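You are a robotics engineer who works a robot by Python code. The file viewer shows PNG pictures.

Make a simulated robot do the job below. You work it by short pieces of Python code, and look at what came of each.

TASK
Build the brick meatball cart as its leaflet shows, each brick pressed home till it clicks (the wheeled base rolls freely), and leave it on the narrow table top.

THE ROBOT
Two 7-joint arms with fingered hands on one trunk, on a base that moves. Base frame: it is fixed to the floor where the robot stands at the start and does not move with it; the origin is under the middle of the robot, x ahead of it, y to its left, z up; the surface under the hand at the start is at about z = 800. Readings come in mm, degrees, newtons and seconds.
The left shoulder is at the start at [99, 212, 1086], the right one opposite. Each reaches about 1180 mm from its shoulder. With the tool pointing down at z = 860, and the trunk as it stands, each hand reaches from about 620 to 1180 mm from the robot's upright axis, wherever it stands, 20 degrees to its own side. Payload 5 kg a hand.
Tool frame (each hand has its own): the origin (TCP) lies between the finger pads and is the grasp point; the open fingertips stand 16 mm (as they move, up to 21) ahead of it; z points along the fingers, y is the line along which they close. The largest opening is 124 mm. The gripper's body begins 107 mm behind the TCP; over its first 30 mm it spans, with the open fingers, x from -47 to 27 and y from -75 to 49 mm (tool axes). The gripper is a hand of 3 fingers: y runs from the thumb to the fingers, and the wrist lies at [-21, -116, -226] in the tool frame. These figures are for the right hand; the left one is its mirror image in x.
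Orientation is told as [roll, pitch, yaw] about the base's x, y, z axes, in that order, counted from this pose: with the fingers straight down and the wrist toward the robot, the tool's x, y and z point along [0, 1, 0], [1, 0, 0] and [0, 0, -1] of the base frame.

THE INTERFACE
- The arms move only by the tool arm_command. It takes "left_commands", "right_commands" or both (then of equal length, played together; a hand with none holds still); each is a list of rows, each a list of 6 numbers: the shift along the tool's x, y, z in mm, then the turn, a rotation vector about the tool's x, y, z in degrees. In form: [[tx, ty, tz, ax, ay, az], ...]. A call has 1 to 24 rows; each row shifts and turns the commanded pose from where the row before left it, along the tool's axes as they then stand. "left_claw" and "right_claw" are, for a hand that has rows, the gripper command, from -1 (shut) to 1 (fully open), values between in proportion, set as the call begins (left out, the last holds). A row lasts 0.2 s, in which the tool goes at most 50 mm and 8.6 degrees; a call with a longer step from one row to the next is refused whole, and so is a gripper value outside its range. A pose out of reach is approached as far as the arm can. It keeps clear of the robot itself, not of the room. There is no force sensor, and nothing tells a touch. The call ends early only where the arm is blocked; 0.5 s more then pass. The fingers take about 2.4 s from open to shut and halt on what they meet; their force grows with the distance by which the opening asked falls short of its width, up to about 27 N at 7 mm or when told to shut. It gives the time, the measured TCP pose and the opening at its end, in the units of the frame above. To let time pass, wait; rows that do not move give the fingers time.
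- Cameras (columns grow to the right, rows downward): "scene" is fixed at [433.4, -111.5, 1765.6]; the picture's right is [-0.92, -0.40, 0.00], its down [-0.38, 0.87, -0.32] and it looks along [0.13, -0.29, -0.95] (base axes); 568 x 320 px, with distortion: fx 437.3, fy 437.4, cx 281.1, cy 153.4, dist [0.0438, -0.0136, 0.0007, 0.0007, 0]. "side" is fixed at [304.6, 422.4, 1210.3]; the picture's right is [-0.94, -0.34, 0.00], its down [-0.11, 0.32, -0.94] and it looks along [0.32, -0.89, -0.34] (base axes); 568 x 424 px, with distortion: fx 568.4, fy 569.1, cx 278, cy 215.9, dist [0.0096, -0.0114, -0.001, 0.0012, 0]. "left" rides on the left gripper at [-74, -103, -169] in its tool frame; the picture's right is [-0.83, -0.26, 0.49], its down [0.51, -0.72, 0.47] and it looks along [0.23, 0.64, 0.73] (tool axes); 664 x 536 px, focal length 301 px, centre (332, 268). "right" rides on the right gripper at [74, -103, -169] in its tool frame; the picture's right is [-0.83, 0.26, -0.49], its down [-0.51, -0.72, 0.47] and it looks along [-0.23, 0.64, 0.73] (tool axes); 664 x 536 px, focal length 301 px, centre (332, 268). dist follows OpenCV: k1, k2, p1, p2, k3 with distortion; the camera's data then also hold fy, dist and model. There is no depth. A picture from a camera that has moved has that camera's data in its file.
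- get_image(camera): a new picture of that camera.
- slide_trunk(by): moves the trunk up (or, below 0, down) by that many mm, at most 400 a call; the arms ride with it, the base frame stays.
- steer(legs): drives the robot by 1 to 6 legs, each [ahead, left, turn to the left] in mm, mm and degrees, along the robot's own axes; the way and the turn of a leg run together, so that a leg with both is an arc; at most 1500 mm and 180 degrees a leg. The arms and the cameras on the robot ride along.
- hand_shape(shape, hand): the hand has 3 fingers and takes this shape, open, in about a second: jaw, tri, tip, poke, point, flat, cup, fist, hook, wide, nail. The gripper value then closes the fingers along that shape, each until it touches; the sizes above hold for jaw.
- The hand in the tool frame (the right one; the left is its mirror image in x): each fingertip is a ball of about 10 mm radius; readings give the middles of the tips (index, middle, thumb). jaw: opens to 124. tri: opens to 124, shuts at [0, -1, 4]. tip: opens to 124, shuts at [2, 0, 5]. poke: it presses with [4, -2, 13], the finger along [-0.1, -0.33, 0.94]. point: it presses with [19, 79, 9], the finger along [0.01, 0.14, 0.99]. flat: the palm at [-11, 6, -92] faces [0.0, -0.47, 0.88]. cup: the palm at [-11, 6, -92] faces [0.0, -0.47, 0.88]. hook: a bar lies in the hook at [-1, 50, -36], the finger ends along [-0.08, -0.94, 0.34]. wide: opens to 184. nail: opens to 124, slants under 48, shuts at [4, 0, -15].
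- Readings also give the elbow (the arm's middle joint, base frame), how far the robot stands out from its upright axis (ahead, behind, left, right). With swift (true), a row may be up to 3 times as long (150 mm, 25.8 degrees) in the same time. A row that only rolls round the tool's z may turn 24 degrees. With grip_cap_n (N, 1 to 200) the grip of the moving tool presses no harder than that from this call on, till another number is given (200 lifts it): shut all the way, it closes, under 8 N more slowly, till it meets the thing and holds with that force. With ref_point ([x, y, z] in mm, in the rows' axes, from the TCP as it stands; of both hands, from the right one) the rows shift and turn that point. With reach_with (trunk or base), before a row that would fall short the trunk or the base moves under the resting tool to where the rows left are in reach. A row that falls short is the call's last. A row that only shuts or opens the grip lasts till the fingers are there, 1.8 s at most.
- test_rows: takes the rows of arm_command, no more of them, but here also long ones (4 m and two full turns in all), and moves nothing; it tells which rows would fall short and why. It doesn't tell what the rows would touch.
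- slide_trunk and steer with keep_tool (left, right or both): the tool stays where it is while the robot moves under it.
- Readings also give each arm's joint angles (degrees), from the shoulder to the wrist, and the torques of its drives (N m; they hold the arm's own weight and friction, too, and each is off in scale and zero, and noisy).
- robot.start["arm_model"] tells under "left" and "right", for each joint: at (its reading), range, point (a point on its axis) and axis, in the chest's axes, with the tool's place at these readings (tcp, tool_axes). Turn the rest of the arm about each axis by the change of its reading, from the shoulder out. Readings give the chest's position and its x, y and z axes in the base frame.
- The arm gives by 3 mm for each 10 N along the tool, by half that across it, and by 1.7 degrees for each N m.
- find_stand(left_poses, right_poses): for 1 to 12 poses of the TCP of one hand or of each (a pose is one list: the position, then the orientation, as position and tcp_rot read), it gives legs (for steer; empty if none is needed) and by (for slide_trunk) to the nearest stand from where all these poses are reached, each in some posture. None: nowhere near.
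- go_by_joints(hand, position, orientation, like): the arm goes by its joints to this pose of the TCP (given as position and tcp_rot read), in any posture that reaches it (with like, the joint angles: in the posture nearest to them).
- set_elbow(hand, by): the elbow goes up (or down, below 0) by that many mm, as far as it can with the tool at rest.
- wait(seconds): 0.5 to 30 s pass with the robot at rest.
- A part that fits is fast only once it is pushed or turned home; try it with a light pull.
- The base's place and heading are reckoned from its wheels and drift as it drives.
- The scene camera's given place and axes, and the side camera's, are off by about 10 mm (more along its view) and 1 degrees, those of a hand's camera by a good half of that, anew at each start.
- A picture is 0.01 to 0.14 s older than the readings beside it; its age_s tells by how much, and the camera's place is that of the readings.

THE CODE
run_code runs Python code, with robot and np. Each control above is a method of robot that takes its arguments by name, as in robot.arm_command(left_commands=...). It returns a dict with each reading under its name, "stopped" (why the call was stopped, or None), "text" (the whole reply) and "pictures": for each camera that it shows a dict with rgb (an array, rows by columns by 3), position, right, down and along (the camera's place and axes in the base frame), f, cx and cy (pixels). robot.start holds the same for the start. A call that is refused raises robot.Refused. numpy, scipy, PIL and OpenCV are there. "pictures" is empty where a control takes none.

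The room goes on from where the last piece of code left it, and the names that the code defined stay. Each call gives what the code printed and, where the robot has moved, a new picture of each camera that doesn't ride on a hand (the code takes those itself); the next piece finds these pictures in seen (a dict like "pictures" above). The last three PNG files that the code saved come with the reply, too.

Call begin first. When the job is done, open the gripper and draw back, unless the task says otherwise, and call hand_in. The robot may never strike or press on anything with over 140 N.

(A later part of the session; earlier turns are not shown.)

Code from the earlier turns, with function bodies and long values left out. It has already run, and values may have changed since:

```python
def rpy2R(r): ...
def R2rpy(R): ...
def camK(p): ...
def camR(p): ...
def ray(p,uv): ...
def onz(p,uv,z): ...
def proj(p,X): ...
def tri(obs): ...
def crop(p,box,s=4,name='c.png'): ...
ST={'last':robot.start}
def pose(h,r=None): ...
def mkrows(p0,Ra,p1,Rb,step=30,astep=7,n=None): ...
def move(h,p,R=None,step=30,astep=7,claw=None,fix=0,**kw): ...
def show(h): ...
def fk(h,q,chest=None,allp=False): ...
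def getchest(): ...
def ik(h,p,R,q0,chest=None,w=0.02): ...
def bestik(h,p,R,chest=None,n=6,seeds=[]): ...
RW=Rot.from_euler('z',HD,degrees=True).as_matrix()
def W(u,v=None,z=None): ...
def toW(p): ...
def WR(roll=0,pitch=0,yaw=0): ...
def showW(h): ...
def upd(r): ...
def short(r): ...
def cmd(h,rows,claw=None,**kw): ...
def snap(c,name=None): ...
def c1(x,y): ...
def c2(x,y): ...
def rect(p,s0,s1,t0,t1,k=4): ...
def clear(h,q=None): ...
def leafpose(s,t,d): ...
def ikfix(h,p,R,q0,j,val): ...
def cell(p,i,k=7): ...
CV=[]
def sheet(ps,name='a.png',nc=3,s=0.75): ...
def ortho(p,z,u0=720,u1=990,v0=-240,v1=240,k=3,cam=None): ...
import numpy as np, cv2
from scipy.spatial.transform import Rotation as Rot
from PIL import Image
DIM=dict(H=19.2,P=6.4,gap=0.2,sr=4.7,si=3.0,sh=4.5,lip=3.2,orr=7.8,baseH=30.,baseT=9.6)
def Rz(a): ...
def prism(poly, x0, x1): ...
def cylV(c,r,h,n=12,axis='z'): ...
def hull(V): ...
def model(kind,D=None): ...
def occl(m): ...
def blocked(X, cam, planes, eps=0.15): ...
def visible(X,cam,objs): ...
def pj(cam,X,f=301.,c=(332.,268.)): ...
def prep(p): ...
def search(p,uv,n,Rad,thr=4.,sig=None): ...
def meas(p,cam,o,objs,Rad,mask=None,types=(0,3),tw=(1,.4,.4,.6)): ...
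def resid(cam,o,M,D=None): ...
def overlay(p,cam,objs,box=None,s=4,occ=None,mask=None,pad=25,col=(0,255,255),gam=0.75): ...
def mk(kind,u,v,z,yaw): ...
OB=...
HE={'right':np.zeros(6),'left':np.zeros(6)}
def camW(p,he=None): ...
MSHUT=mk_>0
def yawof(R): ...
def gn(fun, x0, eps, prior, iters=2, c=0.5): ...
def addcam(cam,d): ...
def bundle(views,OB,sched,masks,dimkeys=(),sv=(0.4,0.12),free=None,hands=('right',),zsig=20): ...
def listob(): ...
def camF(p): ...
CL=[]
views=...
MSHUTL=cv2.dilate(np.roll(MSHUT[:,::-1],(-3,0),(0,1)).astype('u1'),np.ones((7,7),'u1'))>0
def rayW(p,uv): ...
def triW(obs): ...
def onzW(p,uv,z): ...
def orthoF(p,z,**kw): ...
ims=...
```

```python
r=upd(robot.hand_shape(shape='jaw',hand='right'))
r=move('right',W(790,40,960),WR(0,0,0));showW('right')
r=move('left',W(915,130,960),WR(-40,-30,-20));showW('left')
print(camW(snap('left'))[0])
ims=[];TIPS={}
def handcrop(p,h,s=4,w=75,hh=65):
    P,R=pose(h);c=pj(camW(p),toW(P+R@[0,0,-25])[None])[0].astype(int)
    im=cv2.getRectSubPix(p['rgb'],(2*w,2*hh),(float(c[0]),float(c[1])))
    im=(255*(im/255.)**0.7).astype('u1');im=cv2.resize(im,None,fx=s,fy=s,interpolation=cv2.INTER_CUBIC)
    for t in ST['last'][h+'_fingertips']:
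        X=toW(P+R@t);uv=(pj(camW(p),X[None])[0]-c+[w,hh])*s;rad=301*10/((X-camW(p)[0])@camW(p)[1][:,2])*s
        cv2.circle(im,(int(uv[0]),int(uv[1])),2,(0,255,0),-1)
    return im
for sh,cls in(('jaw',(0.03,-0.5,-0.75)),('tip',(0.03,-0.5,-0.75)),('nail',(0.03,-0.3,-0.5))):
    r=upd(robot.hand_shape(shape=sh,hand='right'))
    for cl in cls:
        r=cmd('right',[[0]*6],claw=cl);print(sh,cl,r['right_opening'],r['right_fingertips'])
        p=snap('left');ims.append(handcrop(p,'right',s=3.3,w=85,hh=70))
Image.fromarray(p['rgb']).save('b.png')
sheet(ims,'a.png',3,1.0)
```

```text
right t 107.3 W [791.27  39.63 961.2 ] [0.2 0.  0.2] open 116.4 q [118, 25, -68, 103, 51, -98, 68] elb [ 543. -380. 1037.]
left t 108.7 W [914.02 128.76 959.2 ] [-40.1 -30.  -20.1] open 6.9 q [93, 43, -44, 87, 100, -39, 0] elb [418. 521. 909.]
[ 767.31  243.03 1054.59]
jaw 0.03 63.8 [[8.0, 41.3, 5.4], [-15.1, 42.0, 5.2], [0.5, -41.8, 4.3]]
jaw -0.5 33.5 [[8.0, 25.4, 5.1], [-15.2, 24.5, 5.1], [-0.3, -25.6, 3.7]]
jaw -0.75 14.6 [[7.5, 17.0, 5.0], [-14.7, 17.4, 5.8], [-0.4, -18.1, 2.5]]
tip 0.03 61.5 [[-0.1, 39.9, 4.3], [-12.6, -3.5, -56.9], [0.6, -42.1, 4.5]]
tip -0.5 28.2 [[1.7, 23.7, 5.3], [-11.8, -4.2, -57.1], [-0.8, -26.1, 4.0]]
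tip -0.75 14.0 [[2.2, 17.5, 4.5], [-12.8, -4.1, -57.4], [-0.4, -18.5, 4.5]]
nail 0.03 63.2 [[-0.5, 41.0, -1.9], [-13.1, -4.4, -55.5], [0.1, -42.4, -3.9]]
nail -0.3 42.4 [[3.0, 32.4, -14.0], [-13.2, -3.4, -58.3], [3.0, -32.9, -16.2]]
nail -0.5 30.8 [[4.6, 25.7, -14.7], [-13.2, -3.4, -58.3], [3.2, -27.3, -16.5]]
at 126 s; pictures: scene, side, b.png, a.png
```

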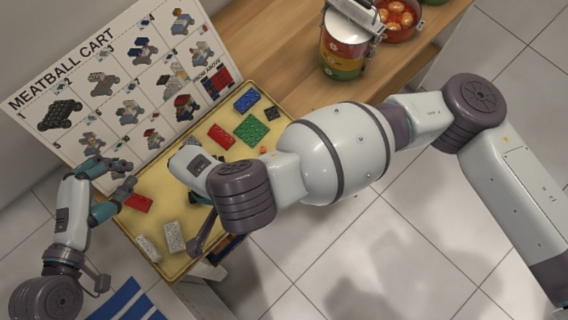

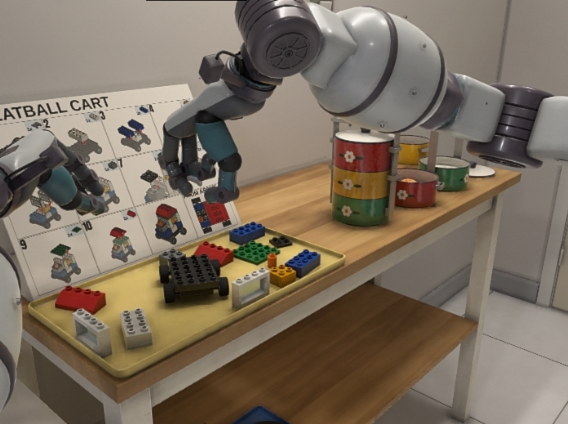

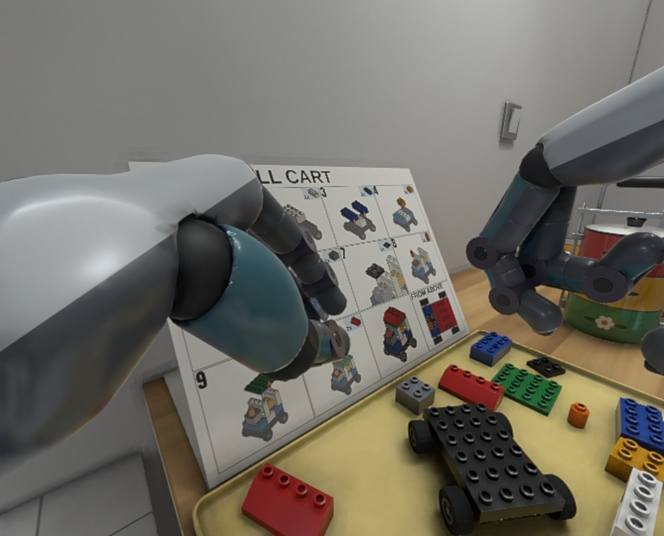

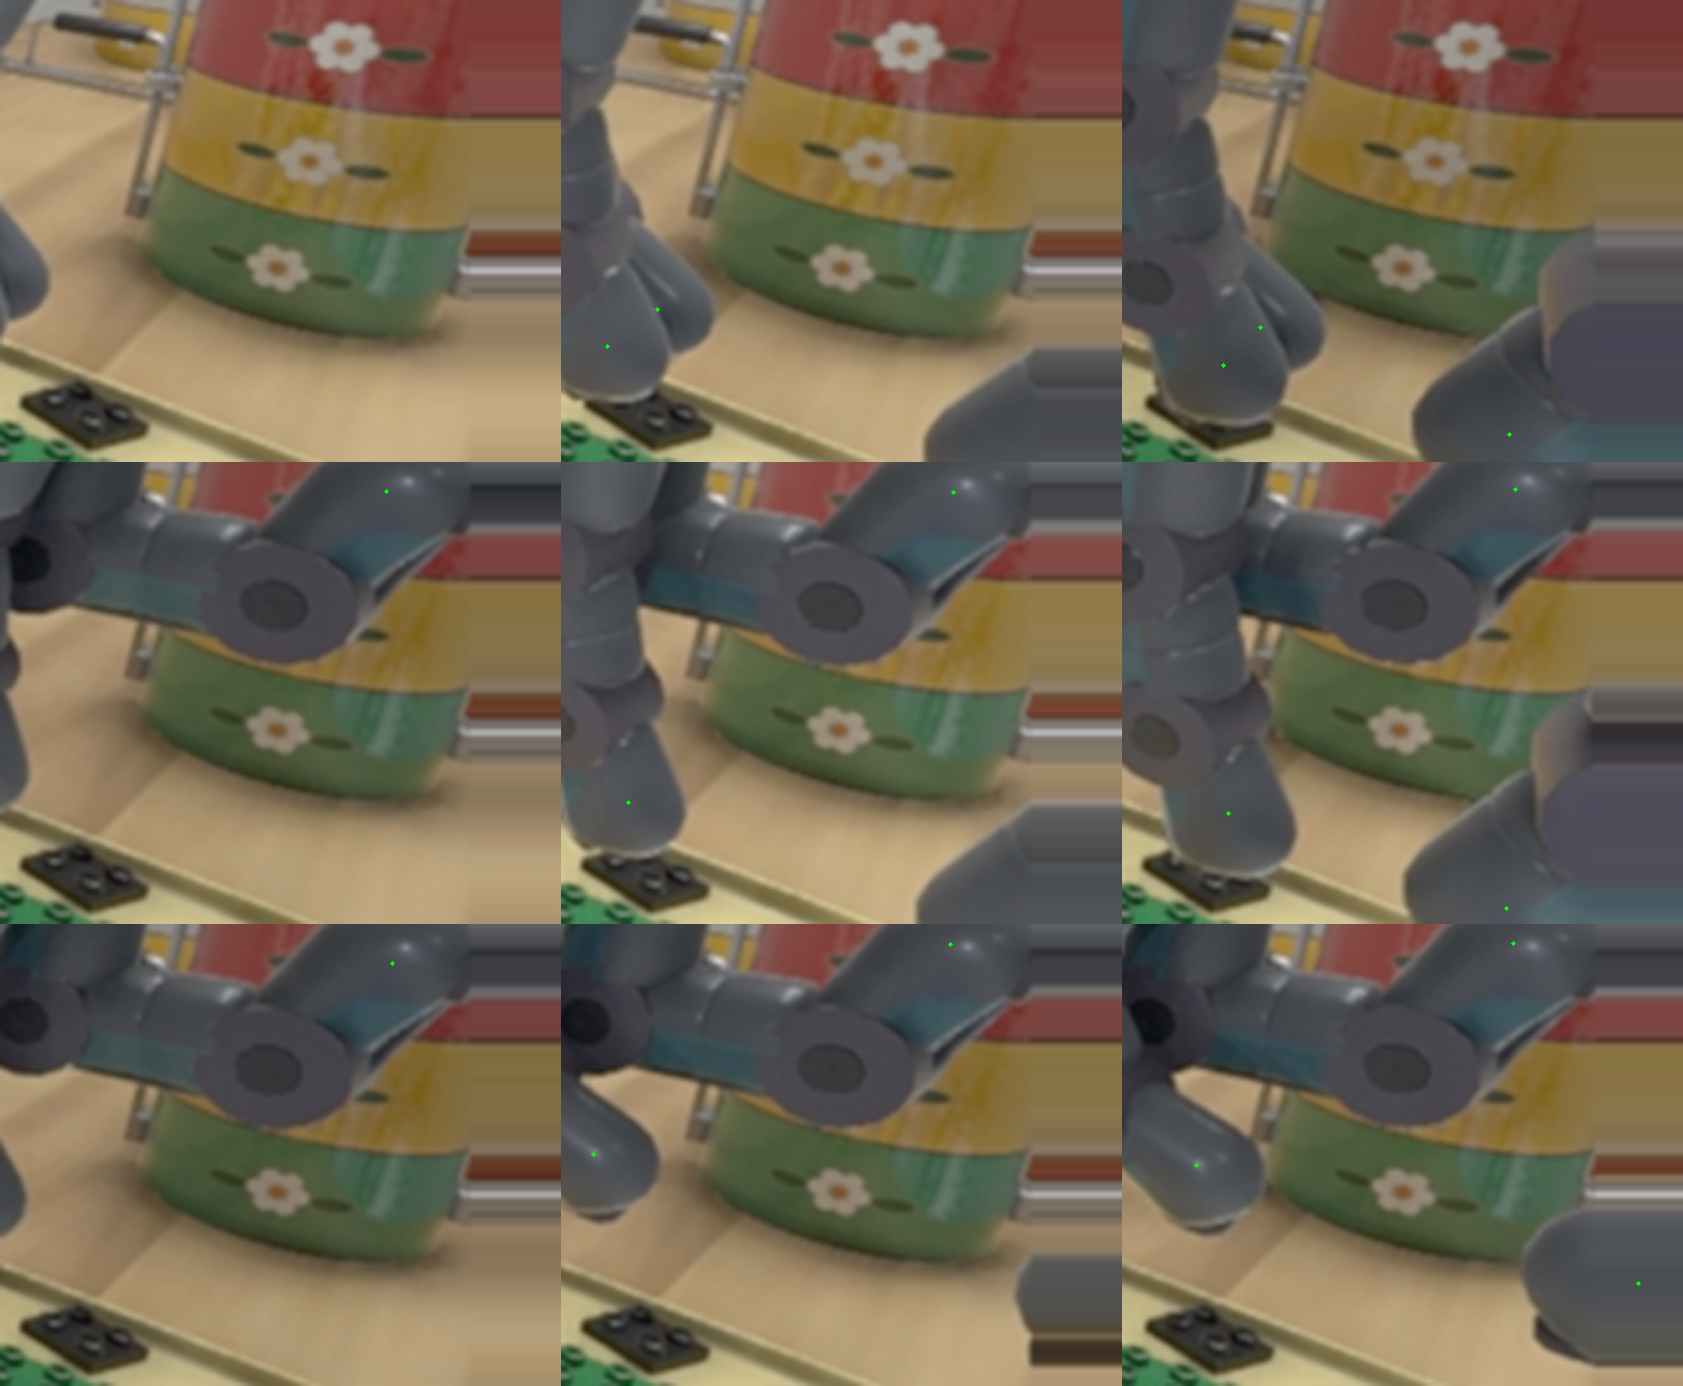

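```python
r=move('right',W(830,0,960),WR(0,0,5));showW('right')
r=move('left',W(905,150,960),WR(-40,-30,-32));showW('left')
ims=[]
for sh,cls in(('nail',(0.03,-0.3,-0.5)),('tip',(0.03,-0.5,-0.75)),('jaw',(0.03,-0.5,-0.75))):
    r=upd(robot.hand_shape(shape=sh,hand='right'))
    for cl in cls:
        r=cmd('right',[[0]*6],claw=cl);print(sh,cl,r['right_opening'],r['right_fingertips'])
        p=snap('left');ims.append(handcrop(p,'right',s=2.5,w=110,hh=80))
Image.fromarray(p['rgb']).save('b.png')
sheet(ims,'a.png',3,1.0)
```

```text
right t 126.8 W [828.81  -0.13 960.8 ] [-0.1  0.2  4.6] open 30.6 q [118, 28, -66, 99, 52, -92, 58] elb [ 533. -406. 1035.]
left t 127.7 W [903.46 152.09 961.  ] [-39.8 -30.  -32. ] open 6.9 q [94, 40, -38, 78, 113, -54, -18] elb [431. 501. 905.]
nail 0.03 63.9 [[-0.1, 41.0, -1.2], [-13.2, -3.4, -58.3], [0.5, -43.2, -2.9]]
nail -0.3 42.8 [[3.1, 32.0, -14.1], [-13.2, -3.4, -58.3], [2.8, -32.7, -16.2]]
nail -0.5 31.2 [[4.9, 25.5, -14.2], [-13.2, -3.4, -58.3], [4.2, -26.2, -17.0]]
tip 0.03 66.0 [[0.8, 42.1, 4.0], [-13.2, -3.4, -58.3], [-0.3, -42.8, 4.4]]
tip -0.5 31.1 [[2.8, 24.2, 4.7], [-13.2, -3.4, -58.3], [-0.2, -25.3, 2.6]]
tip -0.75 14.0 [[2.1, 17.3, 5.4], [-13.2, -3.4, -58.3], [0.2, -17.7, 4.1]]
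jaw 0.03 61.2 [[7.7, 38.5, 5.0], [-16.4, 42.1, 3.7], [0.3, -38.2, 2.8]]
jaw -0.5 30.8 [[9.6, 25.1, 5.5], [-16.9, 24.5, 5.1], [0.3, -27.0, 4.2]]
jaw -0.75 17.3 [[8.1, 13.6, 4.0], [-16.0, 15.7, 4.2], [0.1, -13.1, 2.2]]
at 143 s; pictures: scene, side, b.png, a.png
```

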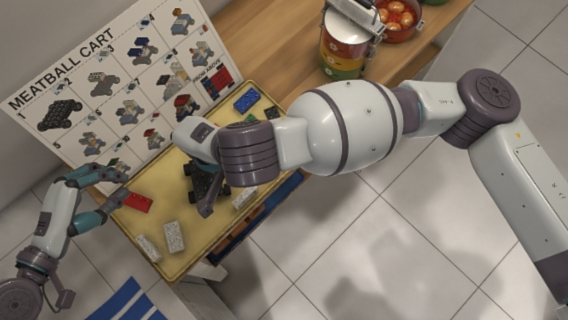

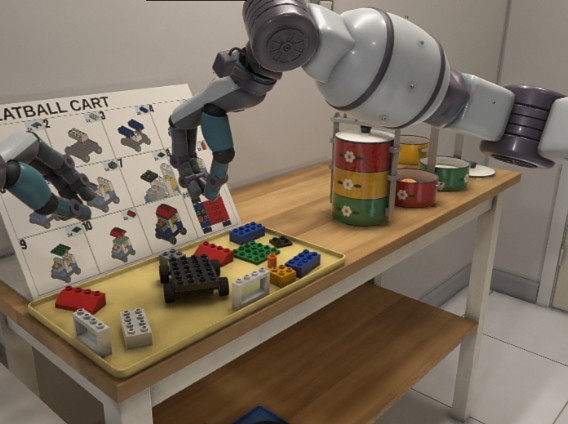

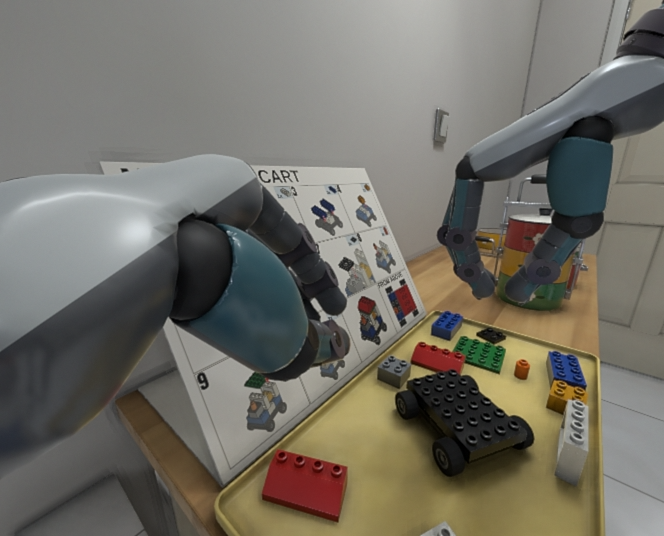

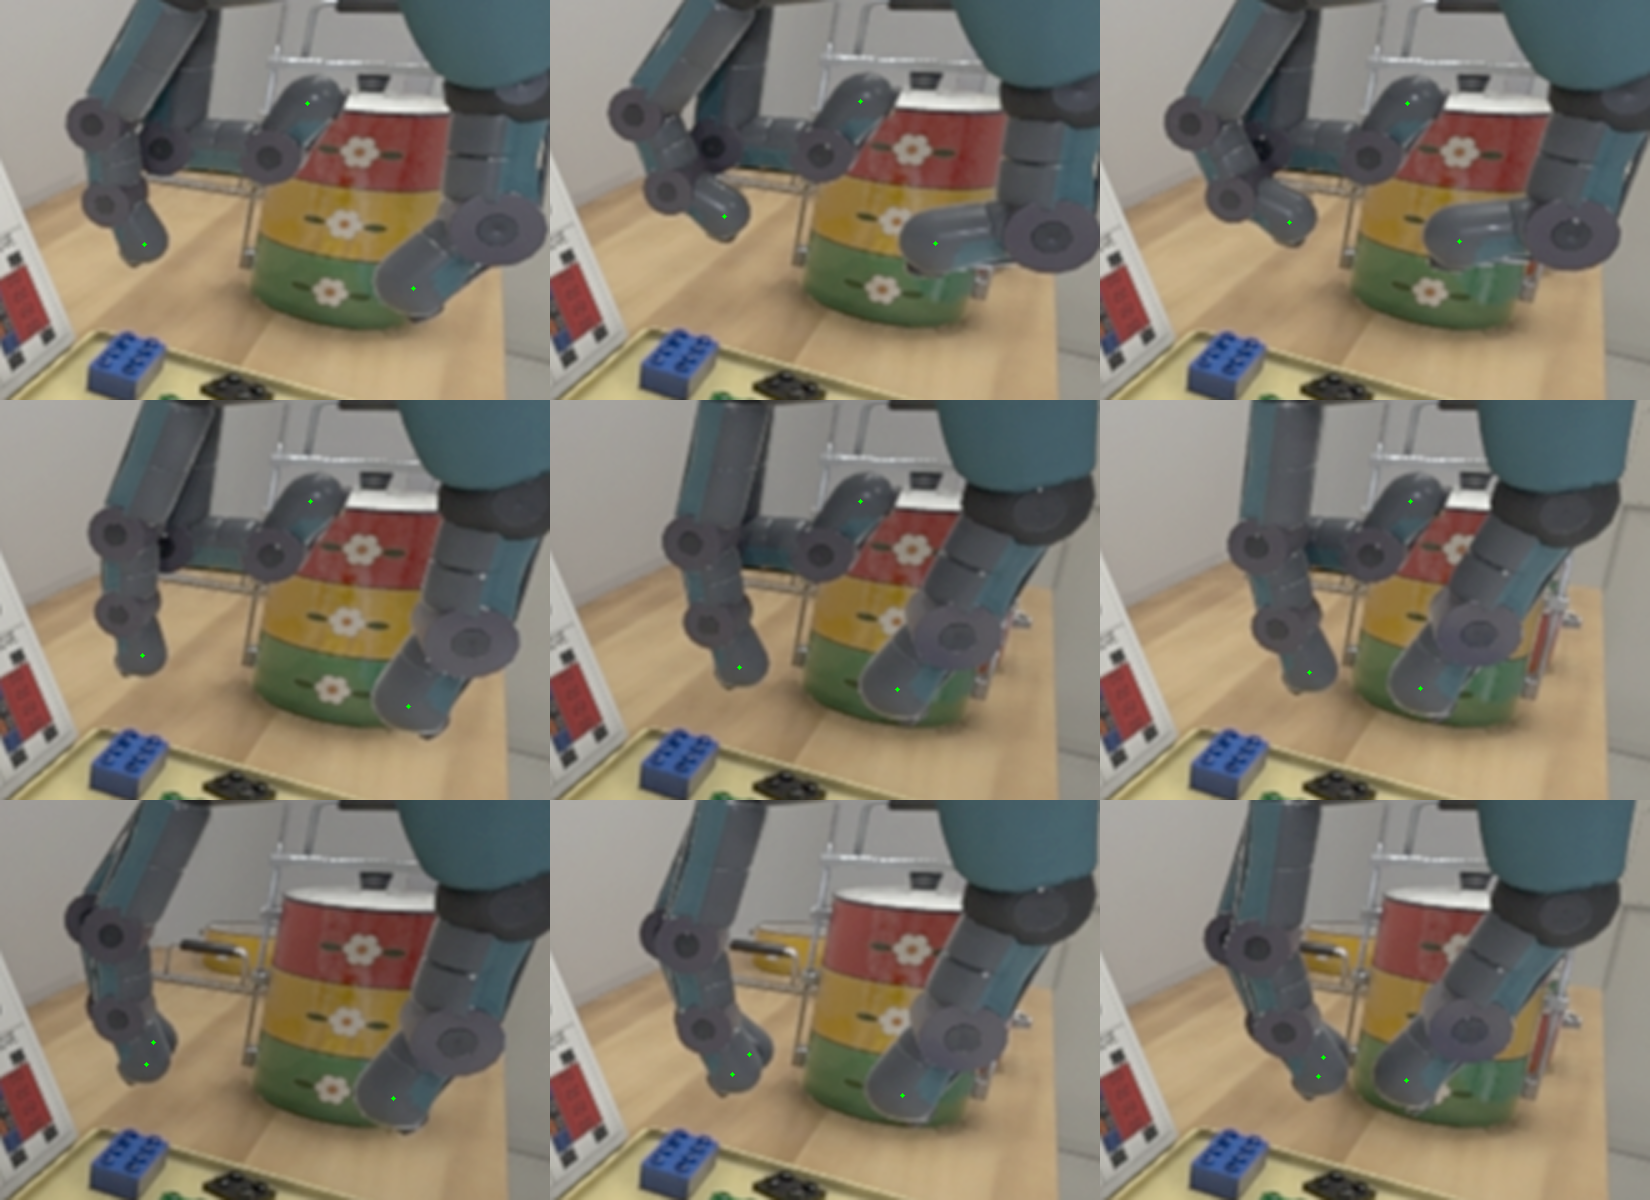

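```python
r=move('left',W(800,450,1050),WR(-20,-10,-30));showW('left')
def chk(h,p,yaw,q0=None,rp=(0,0)):
    q0=ST['last'][h+'_joint angles'] if q0 is None else q0
    q,e,m=ik(h,W(p),WR(rp[0],rp[1],yaw),q0);print(h,p,yaw,q.round(),'err',round(e,1),'margin',round(m),'elb',toW(fk(h,q,allp=True)[2][3]).round(),clear(h,q));return q
chk('right',(795,154,820),-26);chk('right',(795,154,900),-26);chk('right',(842,18,850),59);chk('right',(842,18,850),-31)
chk('right',(923,-180,820),2);chk('right',(763,-150,820),10);chk('right',(860,-203,815),-20);chk('right',(932,-13,820),92);chk('right',(811,207,840),88)
q0=[113,32,-64,88,70,-71,11]
chk('left',(923,-180,820),2,q0);chk('left',(763,-150,820),10,q0);chk('left',(763,-150,820),-80,q0);chk('left',(860,-203,815),-20,q0);chk('left',(842,18,880),-121,q0);chk('left',(916,164,820),24,q0);chk('left',(811,207,840),-92,q0)
def test(h,p,R):
    p0,Ra=pose(h);rows=mkrows(p0,Ra,np.array(p),R,n=12);return robot.test_rows(**{h+'_commands':rows})['text']
print(test('right',W(795,154,820),WR(0,0,-26)))
```

```text
left t 145.6 W [ 802.8   449.09 1046.8 ] [-20.3 -10.  -30. ] open 6.9 q [106, 63, -41, 79, 106, -78, -12] elb [ 325.  633. 1034.]
right (795, 154, 820) -26 [122.   8. -90.  89.  50. -99. 104.] err 0.0 margin 16 elb [ 574. -244. 1053.] [152. 116. 431.  10.]
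right (795, 154, 900) -26 [134.   8. -95.  89.  62. -97. 105.] err 0.0 margin 18 elb [ 572. -243. 1151.] [168. 196. 431.  90.]
right (842, 18, 850) 59 [110.  30. -67.  88.  79. -67.  -6.] err 0.0 margin 48 elb [ 516. -419.  982.] [ 78.  99. 186.  40.]
right (842, 18, 850) -31 [126.  21. -91.  92.  53. -97. 101.] err 0.0 margin 18 elb [ 557. -348. 1084.] [123. 146. 294.  40.]
right (923, -180, 820) 2 [109.  40. -69.  88.  51. -72.  45.] err 0.0 margin 43 elb [ 474. -490.  985.] [18. 85. 72. 10.]
right (763, -150, 820) 10 [108.  51. -74. 115.  52. -74.  54.] err 0.0 margin 29 elb [ 413. -561.  999.] [115. 116. 134.  10.]
right (860, -203, 815) -20 [113.  44. -78. 100.  46. -84.  75.] err 0.0 margin 31 elb [ 457. -520. 1011.] [ 60. 100.  74.   5.]
right (932, -13, 820) 92 [114.  16. -66.  50. 100. -80. -63.] err 0.0 margin 35 elb [ 558. -314. 1002.] [ 50.  81. 173.  10.]
right (811, 207, 840) 88 [113.  10. -71.  71.  91. -69. -32.] err 0.0 margin 33 elb [ 565. -258.  992.] [151.  83. 367.  30.]
left (923, -180, 820) 2 [118.   4. -83.  68.  46. -78.  67.] err 0.0 margin 27 elb [ 572.  213. 1028.] [ 95. 104. 106.  10.]
left (763, -150, 820) 10 [125.  13. -94.  98.  52. -90.  96.] err 0.0 margin 25 elb [ 570.  286. 1077.] [168. 115. 136.  10.]
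left (763, -150, 820) -80 [109.  20. -71.  88.  84. -66. -17.] err 0.0 margin 43 elb [541. 342. 966.] [230.  76. 136.  10.]
left (860, -203, 815) -20 [115.   9. -80.  80.  49. -72.  52.] err 0.0 margin 32 elb [ 566.  254. 1003.] [123.  89.  74.   5.]
left (842, 18, 880) -121 [120.  21. -75.  61. 115. -92. -79.] err 0.0 margin 23 elb [ 554.  349. 1049.] [371. 135. 294.  70.]
left (916, 164, 820) 24 [116.  35. -81.  88.  46. -84.  77.] err 0.0 margin 31 elb [ 501.  461. 1025.] [393. 105. 413.  10.]
left (811, 207, 840) -92 [109.  45. -66.  81. 108. -81. -60.] err 0.0 margin 34 elb [448. 525. 999.] [578. 102. 483.  30.]
every row is in reach
right fingertips at the last pose, as now bent (base frame): [[710.0, -136.0, 814.0], [692.0, -153.0, 814.0], [680.0, -115.0, 815.0]]
at 146 s; pictures: scene, side
```

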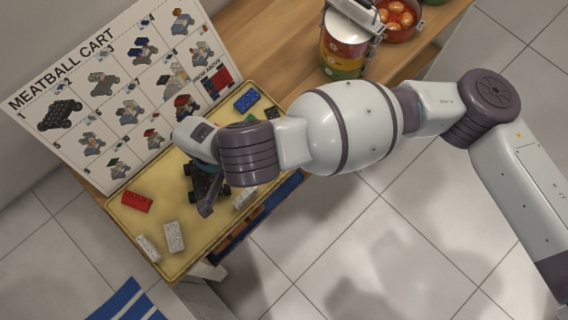

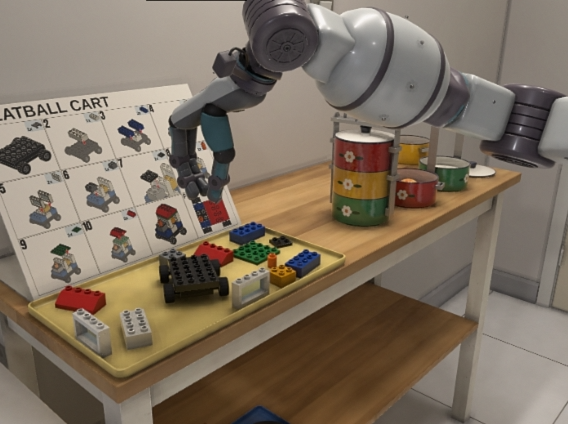

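```python
def poseW(h):
    p,R=pose(h);return toW(p),RW.T@R
def claw_for(o): return float(np.clip(o/62.-1,-1,1))
def goW(h,p,yaw=None,R=None,**kw):
    if R is None: R=WR(0,0,yaw) if yaw is not None else pose(h)[1]
    else: R=RW@R
    return move(h,W(p),R,**kw)
def nudge(h,d,rv=(0,0,0),n=1,about=None,**kw):
    # shift d (W axes), turn rv (deg, W axes) about point 'about'
    p,R=poseW(h);dR=Rot.from_rotvec(np.radians(rv)).as_matrix()
    p1=p+np.array(d,float) if about is None else about+dR@(p-about)+np.array(d,float)
    return cmd(h,mkrows(p,R,p1,dR@R,n=n),**kw)
def axes(yaw):
    a=np.radians(yaw);y=np.array([np.cos(a),np.sin(a),0]);return np.array([-y[1],y[0],0]),y
o=OB['white'];yw=yawof(o['R']);ex,ey=axes(yw)
gp=o['t']+ex*3.5+[0,0,18.5]
r=goW('right',gp+[0,0,90],yw,claw=claw_for(84));showW('right')
r=goW('right',gp+[0,0,35],yw,fix=2);showW('right');print(gp,r['right_fingertips'])
for d in([.5,0,0],[.5,0,0],[.5,0,0],[-.5,0,0],[-.5,0,0],[-.5,0,0],[0,0,-.5],[0,0,-.5],[0,0,.5],[0,0,.5],[0,0,0],[0,0,0]):
    nudge('right',d);p,R=poseW('right');print(d,p,R2rpy(R))
p=snap('right');Image.fromarray(overlay(p,camW(p),[OB['white'],OB['win1']],s=5)).save('a.png')
```

```text
right t 147.2 W [795.54 158.25 913.8 ] [ -0.3   0.  -26.1] open 83.6 q [125, 7, -82, 88, 51, -107, 98] elb [ 575. -235. 1081.]
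right t 149.2 W [796.62 157.73 858.8 ] [  0.1  -0.3 -25.9] open 83.5 q [124, 8, -88, 89, 52, -101, 102] elb [ 575. -239. 1070.]
[796.78 157.2  822.96] [[9.3, 50.8, 4.9], [-16.3, 52.2, 5.3], [0.1, -53.7, 4.9]]
[0.5, 0, 0] [796.48 157.56 858.7 ] [  0.2  -0.2 -25.8]
[0.5, 0, 0] [798.22 157.53 857.6 ] [  0.1  -0.2 -25.8]
[0.5, 0, 0] [799.49 157.63 857.5 ] [  0.1  -0.2 -25.8]
[-0.5, 0, 0] [799.49 157.63 857.5 ] [  0.1  -0.2 -25.8]
[-0.5, 0, 0] [798.56 159.3  857.6 ] [  0.2  -0.2 -25.8]
[-0.5, 0, 0] [798.56 159.3  857.6 ] [  0.1  -0.2 -25.8]
[0, 0, -0.5] [798.56 159.3  857.6 ] [  0.1  -0.2 -25.8]
[0, 0, -0.5] [796.54 156.39 856.9 ] [  0.2  -0.2 -25.8]
[0, 0, 0.5] [797.84 156.39 857.1 ] [  0.2  -0.2 -25.8]
[0, 0, 0.5] [797.84 156.39 857.  ] [  0.1  -0.2 -25.8]
[0, 0, 0] [797.84 156.39 857.  ] [  0.1  -0.2 -25.8]
[0, 0, 0] [797.8  156.49 857.  ] [  0.1  -0.2 -25.8]
at 154 s; pictures: scene, side, a.png
```

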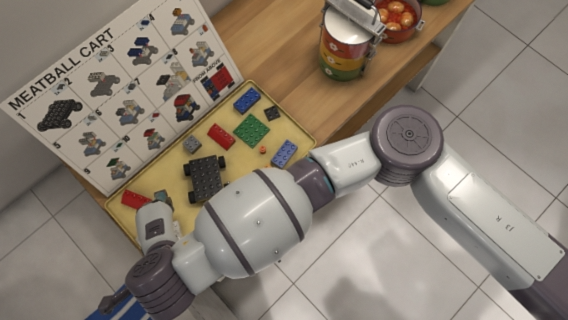

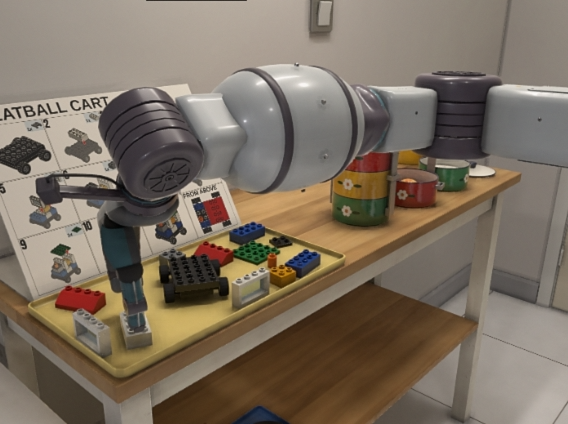

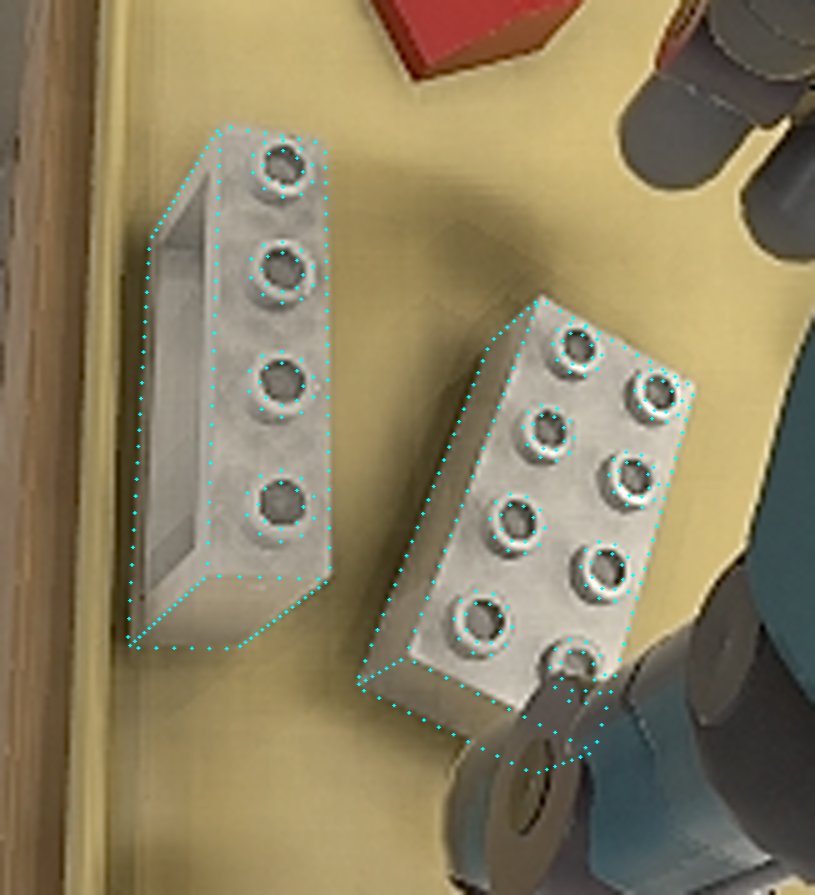

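```python
def handmask(p,hands=None,grow=1.0):
    m=np.zeros((536,664),'u1');cam=camW(p);h=p['hand']
    poly=np.array([(664,184),(545,178),(450,156),(410,168),(400,215),(420,300),(495,335),(550,405),(664,485)])
    if h=='left':poly=np.c_[664-poly[:,0],poly[:,1]-3]
    cv2.fillPoly(m,[poly],1)
    for hh in(hands or ['left','right']):
        P,R,tips,shape=p['H'][hh];sx=1 if hh=='right' else -1
        I,M,T=[np.array(t,float) for t in tips]
        ch=[[(T,11.5),(T+[0,-15,-21],15),(T*[1,.55,1]+[0,-38,-55],17),(np.array([0,-45,-100.]),22)]]
        if shape=='nail':ch=[[(T,11.5),(T+[0,-26,-7],15),(T*[1,.55,1]+[0,-42,-45],17),(np.array([0,-45,-100.]),22)],[(I,10.5),(I+[0,17,-12],11),(I+[2*sx,28,-35],12),(np.array([10*sx,30,-100.]),13)]]
        else:ch.append([(I,10.3),(I+[0,9,-20],11),(I+[2*sx,15,-45],12),(np.array([10*sx,30,-100.]),13)])
        if shape in('jaw','tri','wide'):ch.append([(M,10.3),(M+[0,9,-20],11),(M+[0,15,-45],12),(np.array([-16*sx,30,-100.]),13)])
        else:ch.append([(M,10),(M+[0,15,14],11),(M+[0,42,12],12)])
        for c in ch:
            for (a,ra),(b,rb) in zip(c[:-1],c[1:]):
                for s in np.linspace(0,1,8):
                    X=P+R@(a+(b-a)*s);rr=(ra+(rb-ra)*s)+grow
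                    d=X-cam[0];L=np.linalg.norm(d)
                    if d@cam[1][:,2]<rr*2:continue
                    e1=np.cross(d,[0.3,0.5,0.8]);e1/=np.linalg.norm(e1);e2=np.cross(d/L,e1);an=np.arange(14)*2*np.pi/14
                    q=pj(cam,X+rr*(np.cos(an)[:,None]*e1+np.sin(an)[:,None]*e2))
                    cv2.fillConvexPoly(m,np.clip(q,-3000,3000).round().astype('i4'),1)
    return m>0
def snap(c,name=None):
    r=robot.get_image(camera=c);p=r['pictures'][c]
    if c in('left','right'):
        p['tp'],p['tR']=pose(c);p['hand']=c;L=ST['last']
        p['H']={h:(*poseW(h),L[h+'_fingertips'],L[h+'_shape']) for h in('left','right')}
        p['mask']=handmask(p);p['dv']=np.zeros(6)
    if name:Image.fromarray(p['rgb']).save(name)
    return p
def perturb(o,d,c=None):
    c=o['t'] if c is None else c
    dR=Rot.from_rotvec(np.radians(d[3:])).as_matrix()
    return dict(kind=o['kind'],t=c+dR@(o['t']-c)+d[:3],R=dR@o['R'])
SCH=[(4,(0,3),1.5),(3,(0,3),1),(2,(0,1,2,3),.6),(1.5,(0,1,2,3),.4),(1.5,(0,1,2,3),.4)]
def fit(views,groups={},static=None,sched=SCH,sv=(0.8,0.12),verbose=True,occ=None):
    """groups: name -> (list of part names, sigma6): rigid groups that move; other parts in static stay"""
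    gn_=list(groups);inG={n:k for k,g in enumerate(gn_) for n in groups[g][0]}
    static=[n for n in OB if n not in inG] if static is None else static
    O0={n:dict(OB[n]) for n in OB};cen=[O0[groups[g][0][0]]['t'].copy() for g in gn_];ng=6*len(gn_)
    x=np.r_[np.zeros(ng),np.concatenate([p['dv'] for p in views])]
    ps=np.r_[np.concatenate([groups[g][1] for g in gn_]) if gn_ else [],([sv[0]]*3+[sv[1]]*3)*len(views)].astype(float)
    base=[camW(p) for p in views]
    def un(x):
        ob={n:(perturb(O0[n],x[6*inG[n]:6*inG[n]+6],cen[inG[n]]) if n in inG else O0[n]) for n in O0}
        return ob,[addcam(base[i],x[ng+6*i:ng+6*i+6]) for i in range(len(views))]
    for Rad,types,c in sched:
        ob,cams=un(x);objs=list(ob.values());Ms=[]
        for i,p in enumerate(views):
            for n in list(inG)+list(static):
                M=meas(p,cams[i],ob[n],objs,Rad,p['mask'],types)
                if M is not None:Ms.append((i,n,M))
        wts=np.concatenate([M['w'] for _,_,M in Ms])*0.25
        def fun(x):
            ob,cams=un(x);return np.concatenate([resid(cams[i],ob[n],M) for i,n,M in Ms]),wts
        x,A,res=gn(fun,x,0.01,(np.zeros(len(x)),ps),1,c)
    ob,cams=un(x);OB.update(ob);sd=np.sqrt(np.diag(np.linalg.inv(A)))
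    for i,p in enumerate(views):p['dv']=x[ng+6*i:ng+6*i+6]
    if verbose:
        k=0;st={}
        for i,n,M in Ms:
            rr=res[k:k+len(M['w'])];k+=len(rr)
            if n in inG or verbose>1:st.setdefault(n,[]).append(f"{len(rr)}:{np.median(abs(rr)):.2f}")
        print(' fit',st)
        for k,g in enumerate(gn_):print('  ',g,'d',x[6*k:6*k+6],'sd',sd[6*k:6*k+6])
        print('   dv',[p['dv'].round(2).tolist() for p in views])
    return x,sd
def toolF(p):
    # tool pose (W) as the fitted camera gives it
    c0=camW(p);c1=camF(p);P,R=toW(p['tp']),RW.T@p['tR'];dR=c1[1]@c0[1].T
    return c1[0]+dR@(P-c0[0]),dR@R
def ov(p,names=None,name=None,s=5,**kw):
    im=overlay(p,camF(p),[OB[n] for n in (names or OB)],occ=list(OB.values()),mask=p['mask'],s=s,**kw)
    if name:Image.fromarray(im).save(name)
    return im
for d in([0,0,0],[.5,0,0],[.5,0,0],[.5,0,0],[-.5,0,0],[-.5,0,0],[-.5,0,0],[0,.3,0],[0,.3,0],[0,-.3,0],[0,-.3,0],[0,0,-.5],[0,0,-.5],[0,0,.5],[0,0,.5]):
    nudge('right',d);p=snap('right');fit([p],verbose=False);P,R=toolF(p);print(d,poseW('right')[0],P,R2rpy(R))
im=p['rgb'].copy();im[p['mask']]=im[p['mask']]*0.6+[100,0,0];Image.fromarray(im).save('a.png')
```

```text
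[0, 0, 0] [797.8  156.49 857.  ] [797.44 156.61 856.65] [  0.09  -0.09 -25.84]
[0.5, 0, 0] [797.8  156.49 857.  ] [797.43 156.61 856.63] [  0.09  -0.09 -25.84]
[0.5, 0, 0] [798.75 157.32 857.5 ] [798.92 156.76 857.87] [  0.1   -0.13 -25.77]
[0.5, 0, 0] [798.69 156.43 857.8 ] [799.07 156.68 857.47] [  0.17  -0.15 -25.75]
[-0.5, 0, 0] [798.78 156.47 857.8 ] [799.15 156.63 857.5 ] [  0.16  -0.15 -25.75]
[-0.5, 0, 0] [798.69 156.43 857.7 ] [799.1  156.68 857.42] [  0.16  -0.14 -25.75]
[-0.5, 0, 0] [797.29 156.92 858.7 ] [797.77 158.26 859.51] [  0.26  -0.14 -25.78]
[0, 0.3, 0] [797.33 156.83 858.7 ] [797.8  158.12 859.49] [  0.27  -0.15 -25.79]
[0, 0.3, 0] [797.37 156.74 858.7 ] [797.83 158.03 859.52] [  0.18  -0.15 -25.79]
[0, -0.3, 0] [797.04 159.31 857.6 ] [796.7  160.45 856.75] [  0.24  -0.05 -25.87]
[0, -0.3, 0] [796.99 159.18 857.5 ] [796.63 160.36 856.71] [  0.24  -0.05 -25.88]
[0, 0, -0.5] [796.99 159.18 857.5 ] [796.64 160.38 856.7 ] [  0.14  -0.04 -25.89]
[0, 0, -0.5] [796.79 157.58 857.3 ] [795.56 158.11 856.77] [  0.12  -0.05 -25.79]
[0, 0, 0.5] [796.79 157.58 857.3 ] [795.61 158.1  856.67] [  0.11  -0.06 -25.79]
[0, 0, 0.5] [799.13 157.7  857.5 ] [799.06 157.26 856.58] [  0.09  -0.08 -25.84]
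at 159 s; pictures: scene, side, a.png
```

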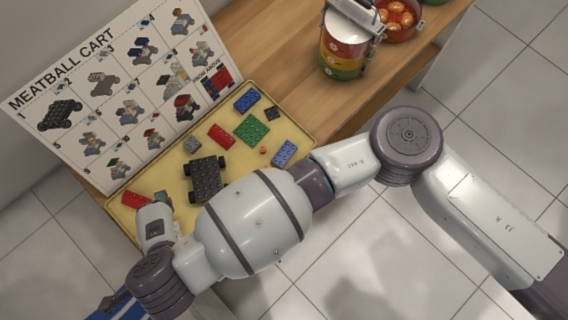

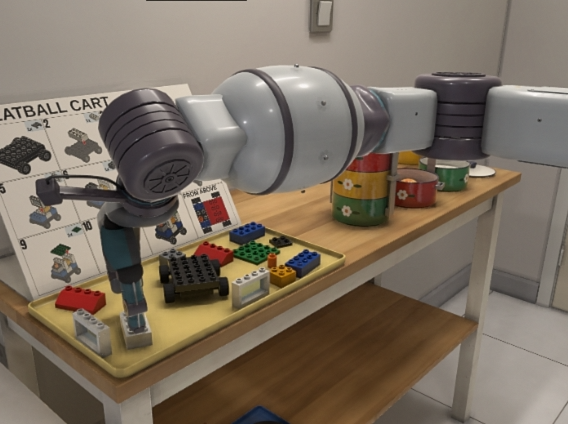

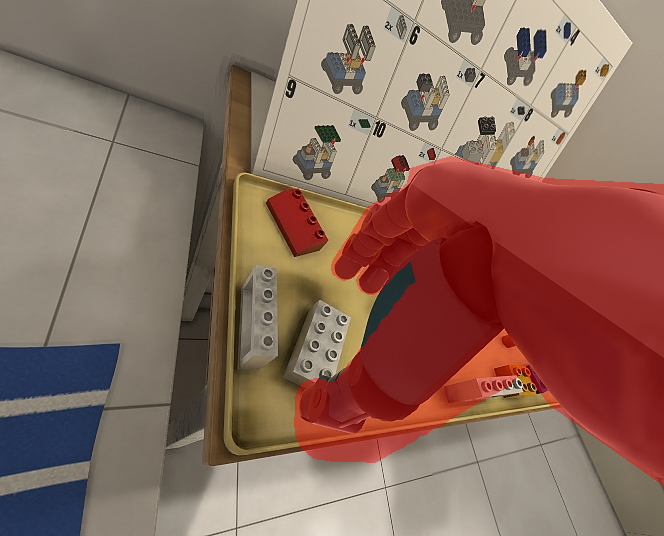

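```python
def probe(tag,h='right'):
    p=snap(h);fit([p],verbose=False);P,R=toolF(p);L=ST['last'];print(tag,'t',L['t'],'read',poseW(h)[0],'cam',P,R2rpy(R),L[h+'_joint angles'],L['chest position']);return P
for i in range(5):
    nudge('right',[0,0,10]);probe('up  ');nudge('right',[0,0,-10]);probe('down')
for i in range(3):
    upd(robot.wait(seconds=2));probe('wait')
for i in range(3):
    nudge('right',[0,0,10],n=5);probe('up5 ');nudge('right',[0,0,-10],n=5);probe('dn5 ')
```

```text
up   t 159.7 read [796.91 158.61 868.5 ] cam [797.03 159.41 868.23] [  0.23  -0.14 -25.82] [124.6, 8.1, -87.2, 88.8, 52.0, -101.9, 102.0] [-24.5, 6.5, 1096.7]
down t 160.3 read [797.17 156.44 856.5 ] cam [797.54 157.17 856.07] [  0.16  -0.07 -25.83] [123.9, 8.0, -87.5, 88.6, 51.4, -101.6, 102.1] [-23.0, 4.9, 1096.9]
up   t 160.9 read [797.58 157.26 869.3 ] cam [797.3  158.45 869.42] [  0.24  -0.16 -25.81] [124.5, 8.0, -86.8, 88.6, 51.8, -102.2, 101.7] [-23.5, 5.1, 1096.9]
down t 161.6 read [797.71 157.97 857.3 ] cam [797.52 158.3  857.26] [  0.08  -0.11 -25.74] [123.7, 7.9, -87.8, 88.4, 51.4, -101.2, 102.2] [-23.8, 6.8, 1100.5]
up   t 162.2 read [798.07 157.9  867.2 ] cam [798.81 158.19 866.86] [  0.26  -0.17 -25.88] [124.2, 8.0, -87.2, 88.4, 51.7, -101.7, 101.9] [-24.2, 6.9, 1100.5]
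down t 162.8 read [797.2  157.65 856.9 ] cam [796.98 156.6  855.98] [  0.08  -0.11 -25.98] [123.4, 8.0, -87.5, 88.5, 51.1, -101.5, 102.1] [-23.7, 6.7, 1100.5]
up   t 163.3 read [797.34 158.35 868.8 ] cam [796.39 158.45 869.42] [  0.14  -0.1  -25.82] [124.0, 8.0, -86.8, 88.6, 51.5, -102.0, 101.7] [-24.2, 6.9, 1100.6]
down t 164.0 read [797.33 156.83 858.6 ] cam [797.96 157.2  858.94] [  0.1   -0.19 -25.81] [123.7, 8.0, -87.8, 88.5, 51.4, -101.3, 102.2] [-24.0, 6.8, 1100.6]
up   t 164.7 read [796.54 156.39 868.6 ] cam [795.73 156.41 869.12] [  0.14  -0.13 -25.76] [124.2, 8.0, -87.1, 88.5, 51.7, -101.8, 101.8] [-24.1, 6.8, 1100.6]
down t 165.3 read [797.39 157.18 856.2 ] cam [797.74 157.51 855.21] [  0.1   -0.03 -25.76] [123.4, 8.0, -87.5, 88.5, 51.0, -101.5, 102.0] [-23.7, 6.7, 1100.6]
wait t 167.3 read [797.95 155.36 857.6 ] cam [798.57 155.65 856.45] [  0.11  -0.1  -25.79] [123.4, 8.0, -87.4, 88.5, 51.0, -101.4, 102.0] [-24.1, 6.8, 1100.6]
wait t 169.3 read [797.95 155.36 857.6 ] cam [798.6  155.57 856.45] [  0.1   -0.1  -25.78] [123.4, 8.0, -87.4, 88.5, 51.0, -101.4, 102.0] [-24.1, 6.8, 1100.6]
wait t 171.3 read [797.95 155.36 857.6 ] cam [798.56 155.65 856.44] [  0.11  -0.1  -25.78] [123.4, 8.0, -87.4, 88.5, 51.0, -101.4, 102.0] [-24.1, 6.8, 1100.6]
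up5  t 172.8 read [798.63 157.6  867.4 ] cam [797.79 157.08 867.28] [  0.14  -0.14 -25.88] [123.9, 7.9, -86.8, 88.4, 51.4, -102.0, 101.6] [-24.0, 6.9, 1100.6]
dn5  t 174.1 read [797.93 158.49 858.  ] cam [796.86 158.49 857.94] [  0.08  -0.04 -25.84] [123.6, 8.0, -87.7, 88.4, 51.2, -101.2, 102.2] [-24.2, 6.9, 1101.0]
up5  t 175.5 read [798.91 157.71 868.8 ] cam [798.19 158.07 868.33] [  0.21  -0.09 -25.91] [124.1, 8.0, -87.1, 88.4, 51.6, -101.8, 101.7] [-24.1, 6.9, 1101.0]
dn5  t 176.8 read [799.06 156.58 857.7 ] cam [799.39 157.02 857.54] [  0.17  -0.13 -25.79] [123.3, 8.0, -87.4, 88.4, 50.9, -101.4, 101.9] [-24.1, 6.9, 1101.0]
up5  t 178.1 read [799.53 157.   867.1 ] cam [800.13 156.9  866.77] [  0.22  -0.17 -25.8 ] [123.8, 8.0, -86.8, 88.4, 51.3, -101.9, 101.6] [-24.2, 6.9, 1101.0]
dn5  t 179.3 read [797.22 156.57 857.3 ] cam [797.31 155.98 856.29] [  0.12  -0.1  -25.8 ] [123.9, 8.1, -87.7, 88.6, 51.4, -101.4, 102.2] [-24.1, 7.5, 1098.4]
at 179 s; pictures: scene, side
```

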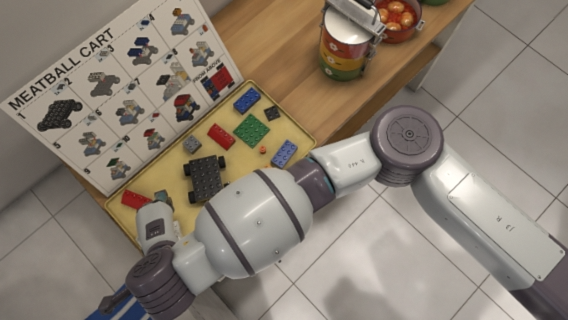

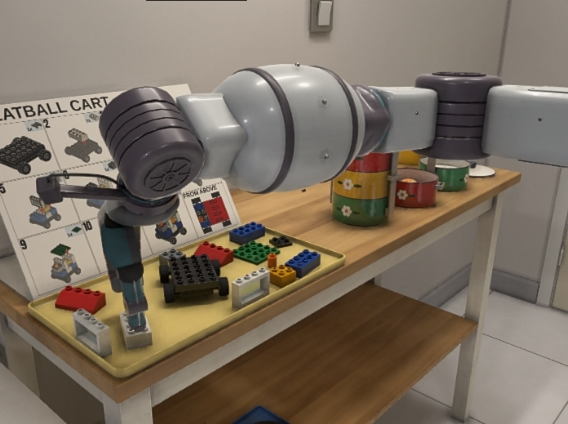

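```python
TC={}
for h,vs in(('right',CV),('left',CL)):
    ts=np.array([p['tR'].T@(p['position']-p['tp']) for p in vs]);Rs=Rot.from_matrix([p['tR'].T@camR(p) for p in vs])
    print(h,ts.mean(0),ts.std(0),np.degrees((Rs*Rs.mean().inv()).as_rotvec()).std(0))
    Rc=Rs.mean().as_matrix();t=ts.mean(0)
    TC[h]=(t+Rc@HE[h][:3],Rc@Rot.from_rotvec(np.radians(HE[h][3:])).as_matrix());print(TC[h][0])
def toolF(p):
    c,Rc=camF(p);t,Rt=TC[p['hand']];R=Rc@Rt.T;return c-R@t,R
def toolC(p):
    c,Rc=camW(p);t,Rt=TC[p['hand']];R=Rc@Rt.T;return c-R@t,R
def probe(tag,h='right'):
    p=snap(h);fit([p],verbose=False);P,R=toolF(p);L=ST['last'];print(tag,'read',poseW(h)[0],'pic',toolC(p)[0],'fit',P,R2rpy(R));return P
for d in([0,0,10],[0,0,-10],[0,0,10],[0,0,-10],[.5,0,0],[.5,0,0],[.5,0,0],[-.5,0,0],[-.5,0,0],[-.5,0,0],[0,.3,0],[0,.3,0],[0,-.3,0],[0,-.3,0],[0,0,-.5],[0,0,-.5],[0,0,.5],[0,0,.5]):
    nudge('right',d);probe(d)
```

```text
right [  74.28 -102.79 -168.91] [1.   0.96 0.65] [0.05 0.06 0.04]
[  72.57 -106.75 -167.85]
left [ -73.88 -102.95 -169.26] [0.66 1.04 0.49] [0.06 0.06 0.06]
[ -67.76 -105.73 -165.94]
[0, 0, 10] read [797.79 157.79 869.1 ] pic [797.55 158.23 868.37] fit [796.56 157.87 868.61] [  0.21  -0.18 -25.93]
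[0, 0, -10] read [798.13 156.73 858.  ] pic [796.94 157.09 858.25] fit [797.   157.85 858.  ] [  0.16  -0.13 -25.93]
[0, 0, 10] read [797.43 157.09 868.4 ] pic [796.52 157.51 868.91] fit [796.55 157.92 868.65] [  0.16  -0.26 -25.93]
[0, 0, -10] read [796.87 157.4  856.6 ] pic [796.55 157.55 858.43] fit [796.71 157.84 857.59] [  0.19  -0.06 -25.94]
[0.5, 0, 0] read [796.87 157.4  856.7 ] pic [796.54 157.55 858.53] fit [796.63 157.84 857.84] [  0.2   -0.08 -25.93]
[0.5, 0, 0] read [798.04 158.22 858.2 ] pic [798.93 158.3  857.84] fit [798.26 157.68 857.69] [  0.17  -0.19 -25.95]
[0.5, 0, 0] read [798.1  158.35 858.1 ] pic [798.92 158.43 857.72] fit [798.24 157.88 857.56] [  0.19  -0.18 -25.95]
[-0.5, 0, 0] read [797.97 158.4  858.  ] pic [798.86 158.39 857.73] fit [798.21 157.9  857.51] [  0.19  -0.18 -25.93]
[-0.5, 0, 0] read [798.26 157.44 857.8 ] pic [797.1  157.63 857.03] fit [797.52 157.22 857.5 ] [  0.21  -0.15 -25.93]
[-0.5, 0, 0] read [798.26 157.44 857.8 ] pic [797.16 157.66 856.92] fit [797.55 157.14 857.47] [  0.21  -0.14 -25.93]
[0, 0.3, 0] read [798.3  157.35 857.8 ] pic [797.13 157.65 856.92] fit [797.54 157.1  857.49] [  0.2   -0.13 -25.93]
[0, 0.3, 0] read [798.66 158.04 857.2 ] pic [797.14 158.6  858.22] fit [797.4  158.65 857.53] [  0.18  -0.14 -25.93]
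[0, -0.3, 0] read [798.7  157.95 857.1 ] pic [797.19 158.49 858.24] fit [797.48 158.57 857.48] [  0.17  -0.15 -25.95]
[0, -0.3, 0] read [798.7  157.95 857.1 ] pic [797.2  158.5  858.24] fit [797.48 158.62 857.46] [  0.17  -0.15 -25.95]
[0, 0, -0.5] read [797.94 156.66 856.7 ] pic [799.03 156.66 857.  ] fit [798.19 157.82 856.36] [  0.16  -0.11 -25.95]
[0, 0, -0.5] read [797.69 156.22 856.6 ] pic [797.76 156.66 857.33] fit [797.54 157.08 856.42] [  0.15  -0.15 -25.94]
[0, 0, 0.5] read [799.79 157.43 856.1 ] pic [799.45 157.63 855.32] fit [798.26 157.71 856.2 ] [  0.17  -0.1  -25.94]
[0, 0, 0.5] read [798.88 157.27 857.1 ] pic [798.91 158.06 858.03] fit [798.24 157.81 857.38] [  0.17  -0.14 -25.93]
at 187 s; pictures: scene, side
```

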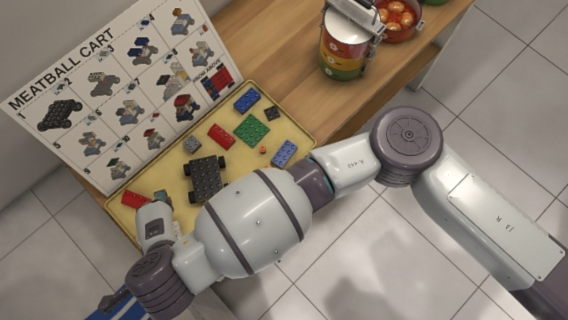

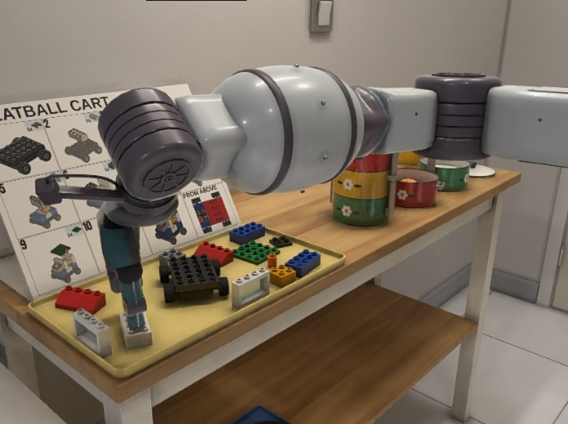

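```python
def R0y(yaw): return rpy2R([0,0,yaw])
def where(h,groups={},**kw):
    p=snap(h);fit([p],groups,verbose=bool(groups),**kw);P,R=toolF(p);return P,R,p
def rel(h,P,R,P1,R1=None,step=10,astep=6,n=None,**kw):
    R1=R if R1 is None else R1
    return cmd(h,mkrows(P,R,np.array(P1,float),R1,step,astep,n),**kw)
P,R,p=where('right');rel('right',P,R,gp+[0,0,14],R0y(yw),step=8)
P,R,p=where('right');print(P,R2rpy(R),gp,ST['last']['right_fingertips'])
rel('right',P,R,gp,R0y(yw),step=6)
P,R,p=where('right');print(P,R2rpy(R),gp)
ov(p,['white','win1'],'a.png')
crop(snap('side'),(40,240,240,400),5,'b.png')
```

```text
[795.08 157.18 835.77] [  0.17  -0.1  -26.45] [796.78 157.2  822.96] [[9.3, 50.8, 4.9], [-16.3, 52.2, 5.3], [0.1, -53.7, 4.9]]
[796.77 157.76 823.54] [ -0.37   0.01 -25.9 ] [796.78 157.2  822.96]
at 189 s; pictures: scene, side, a.png, b.png
```

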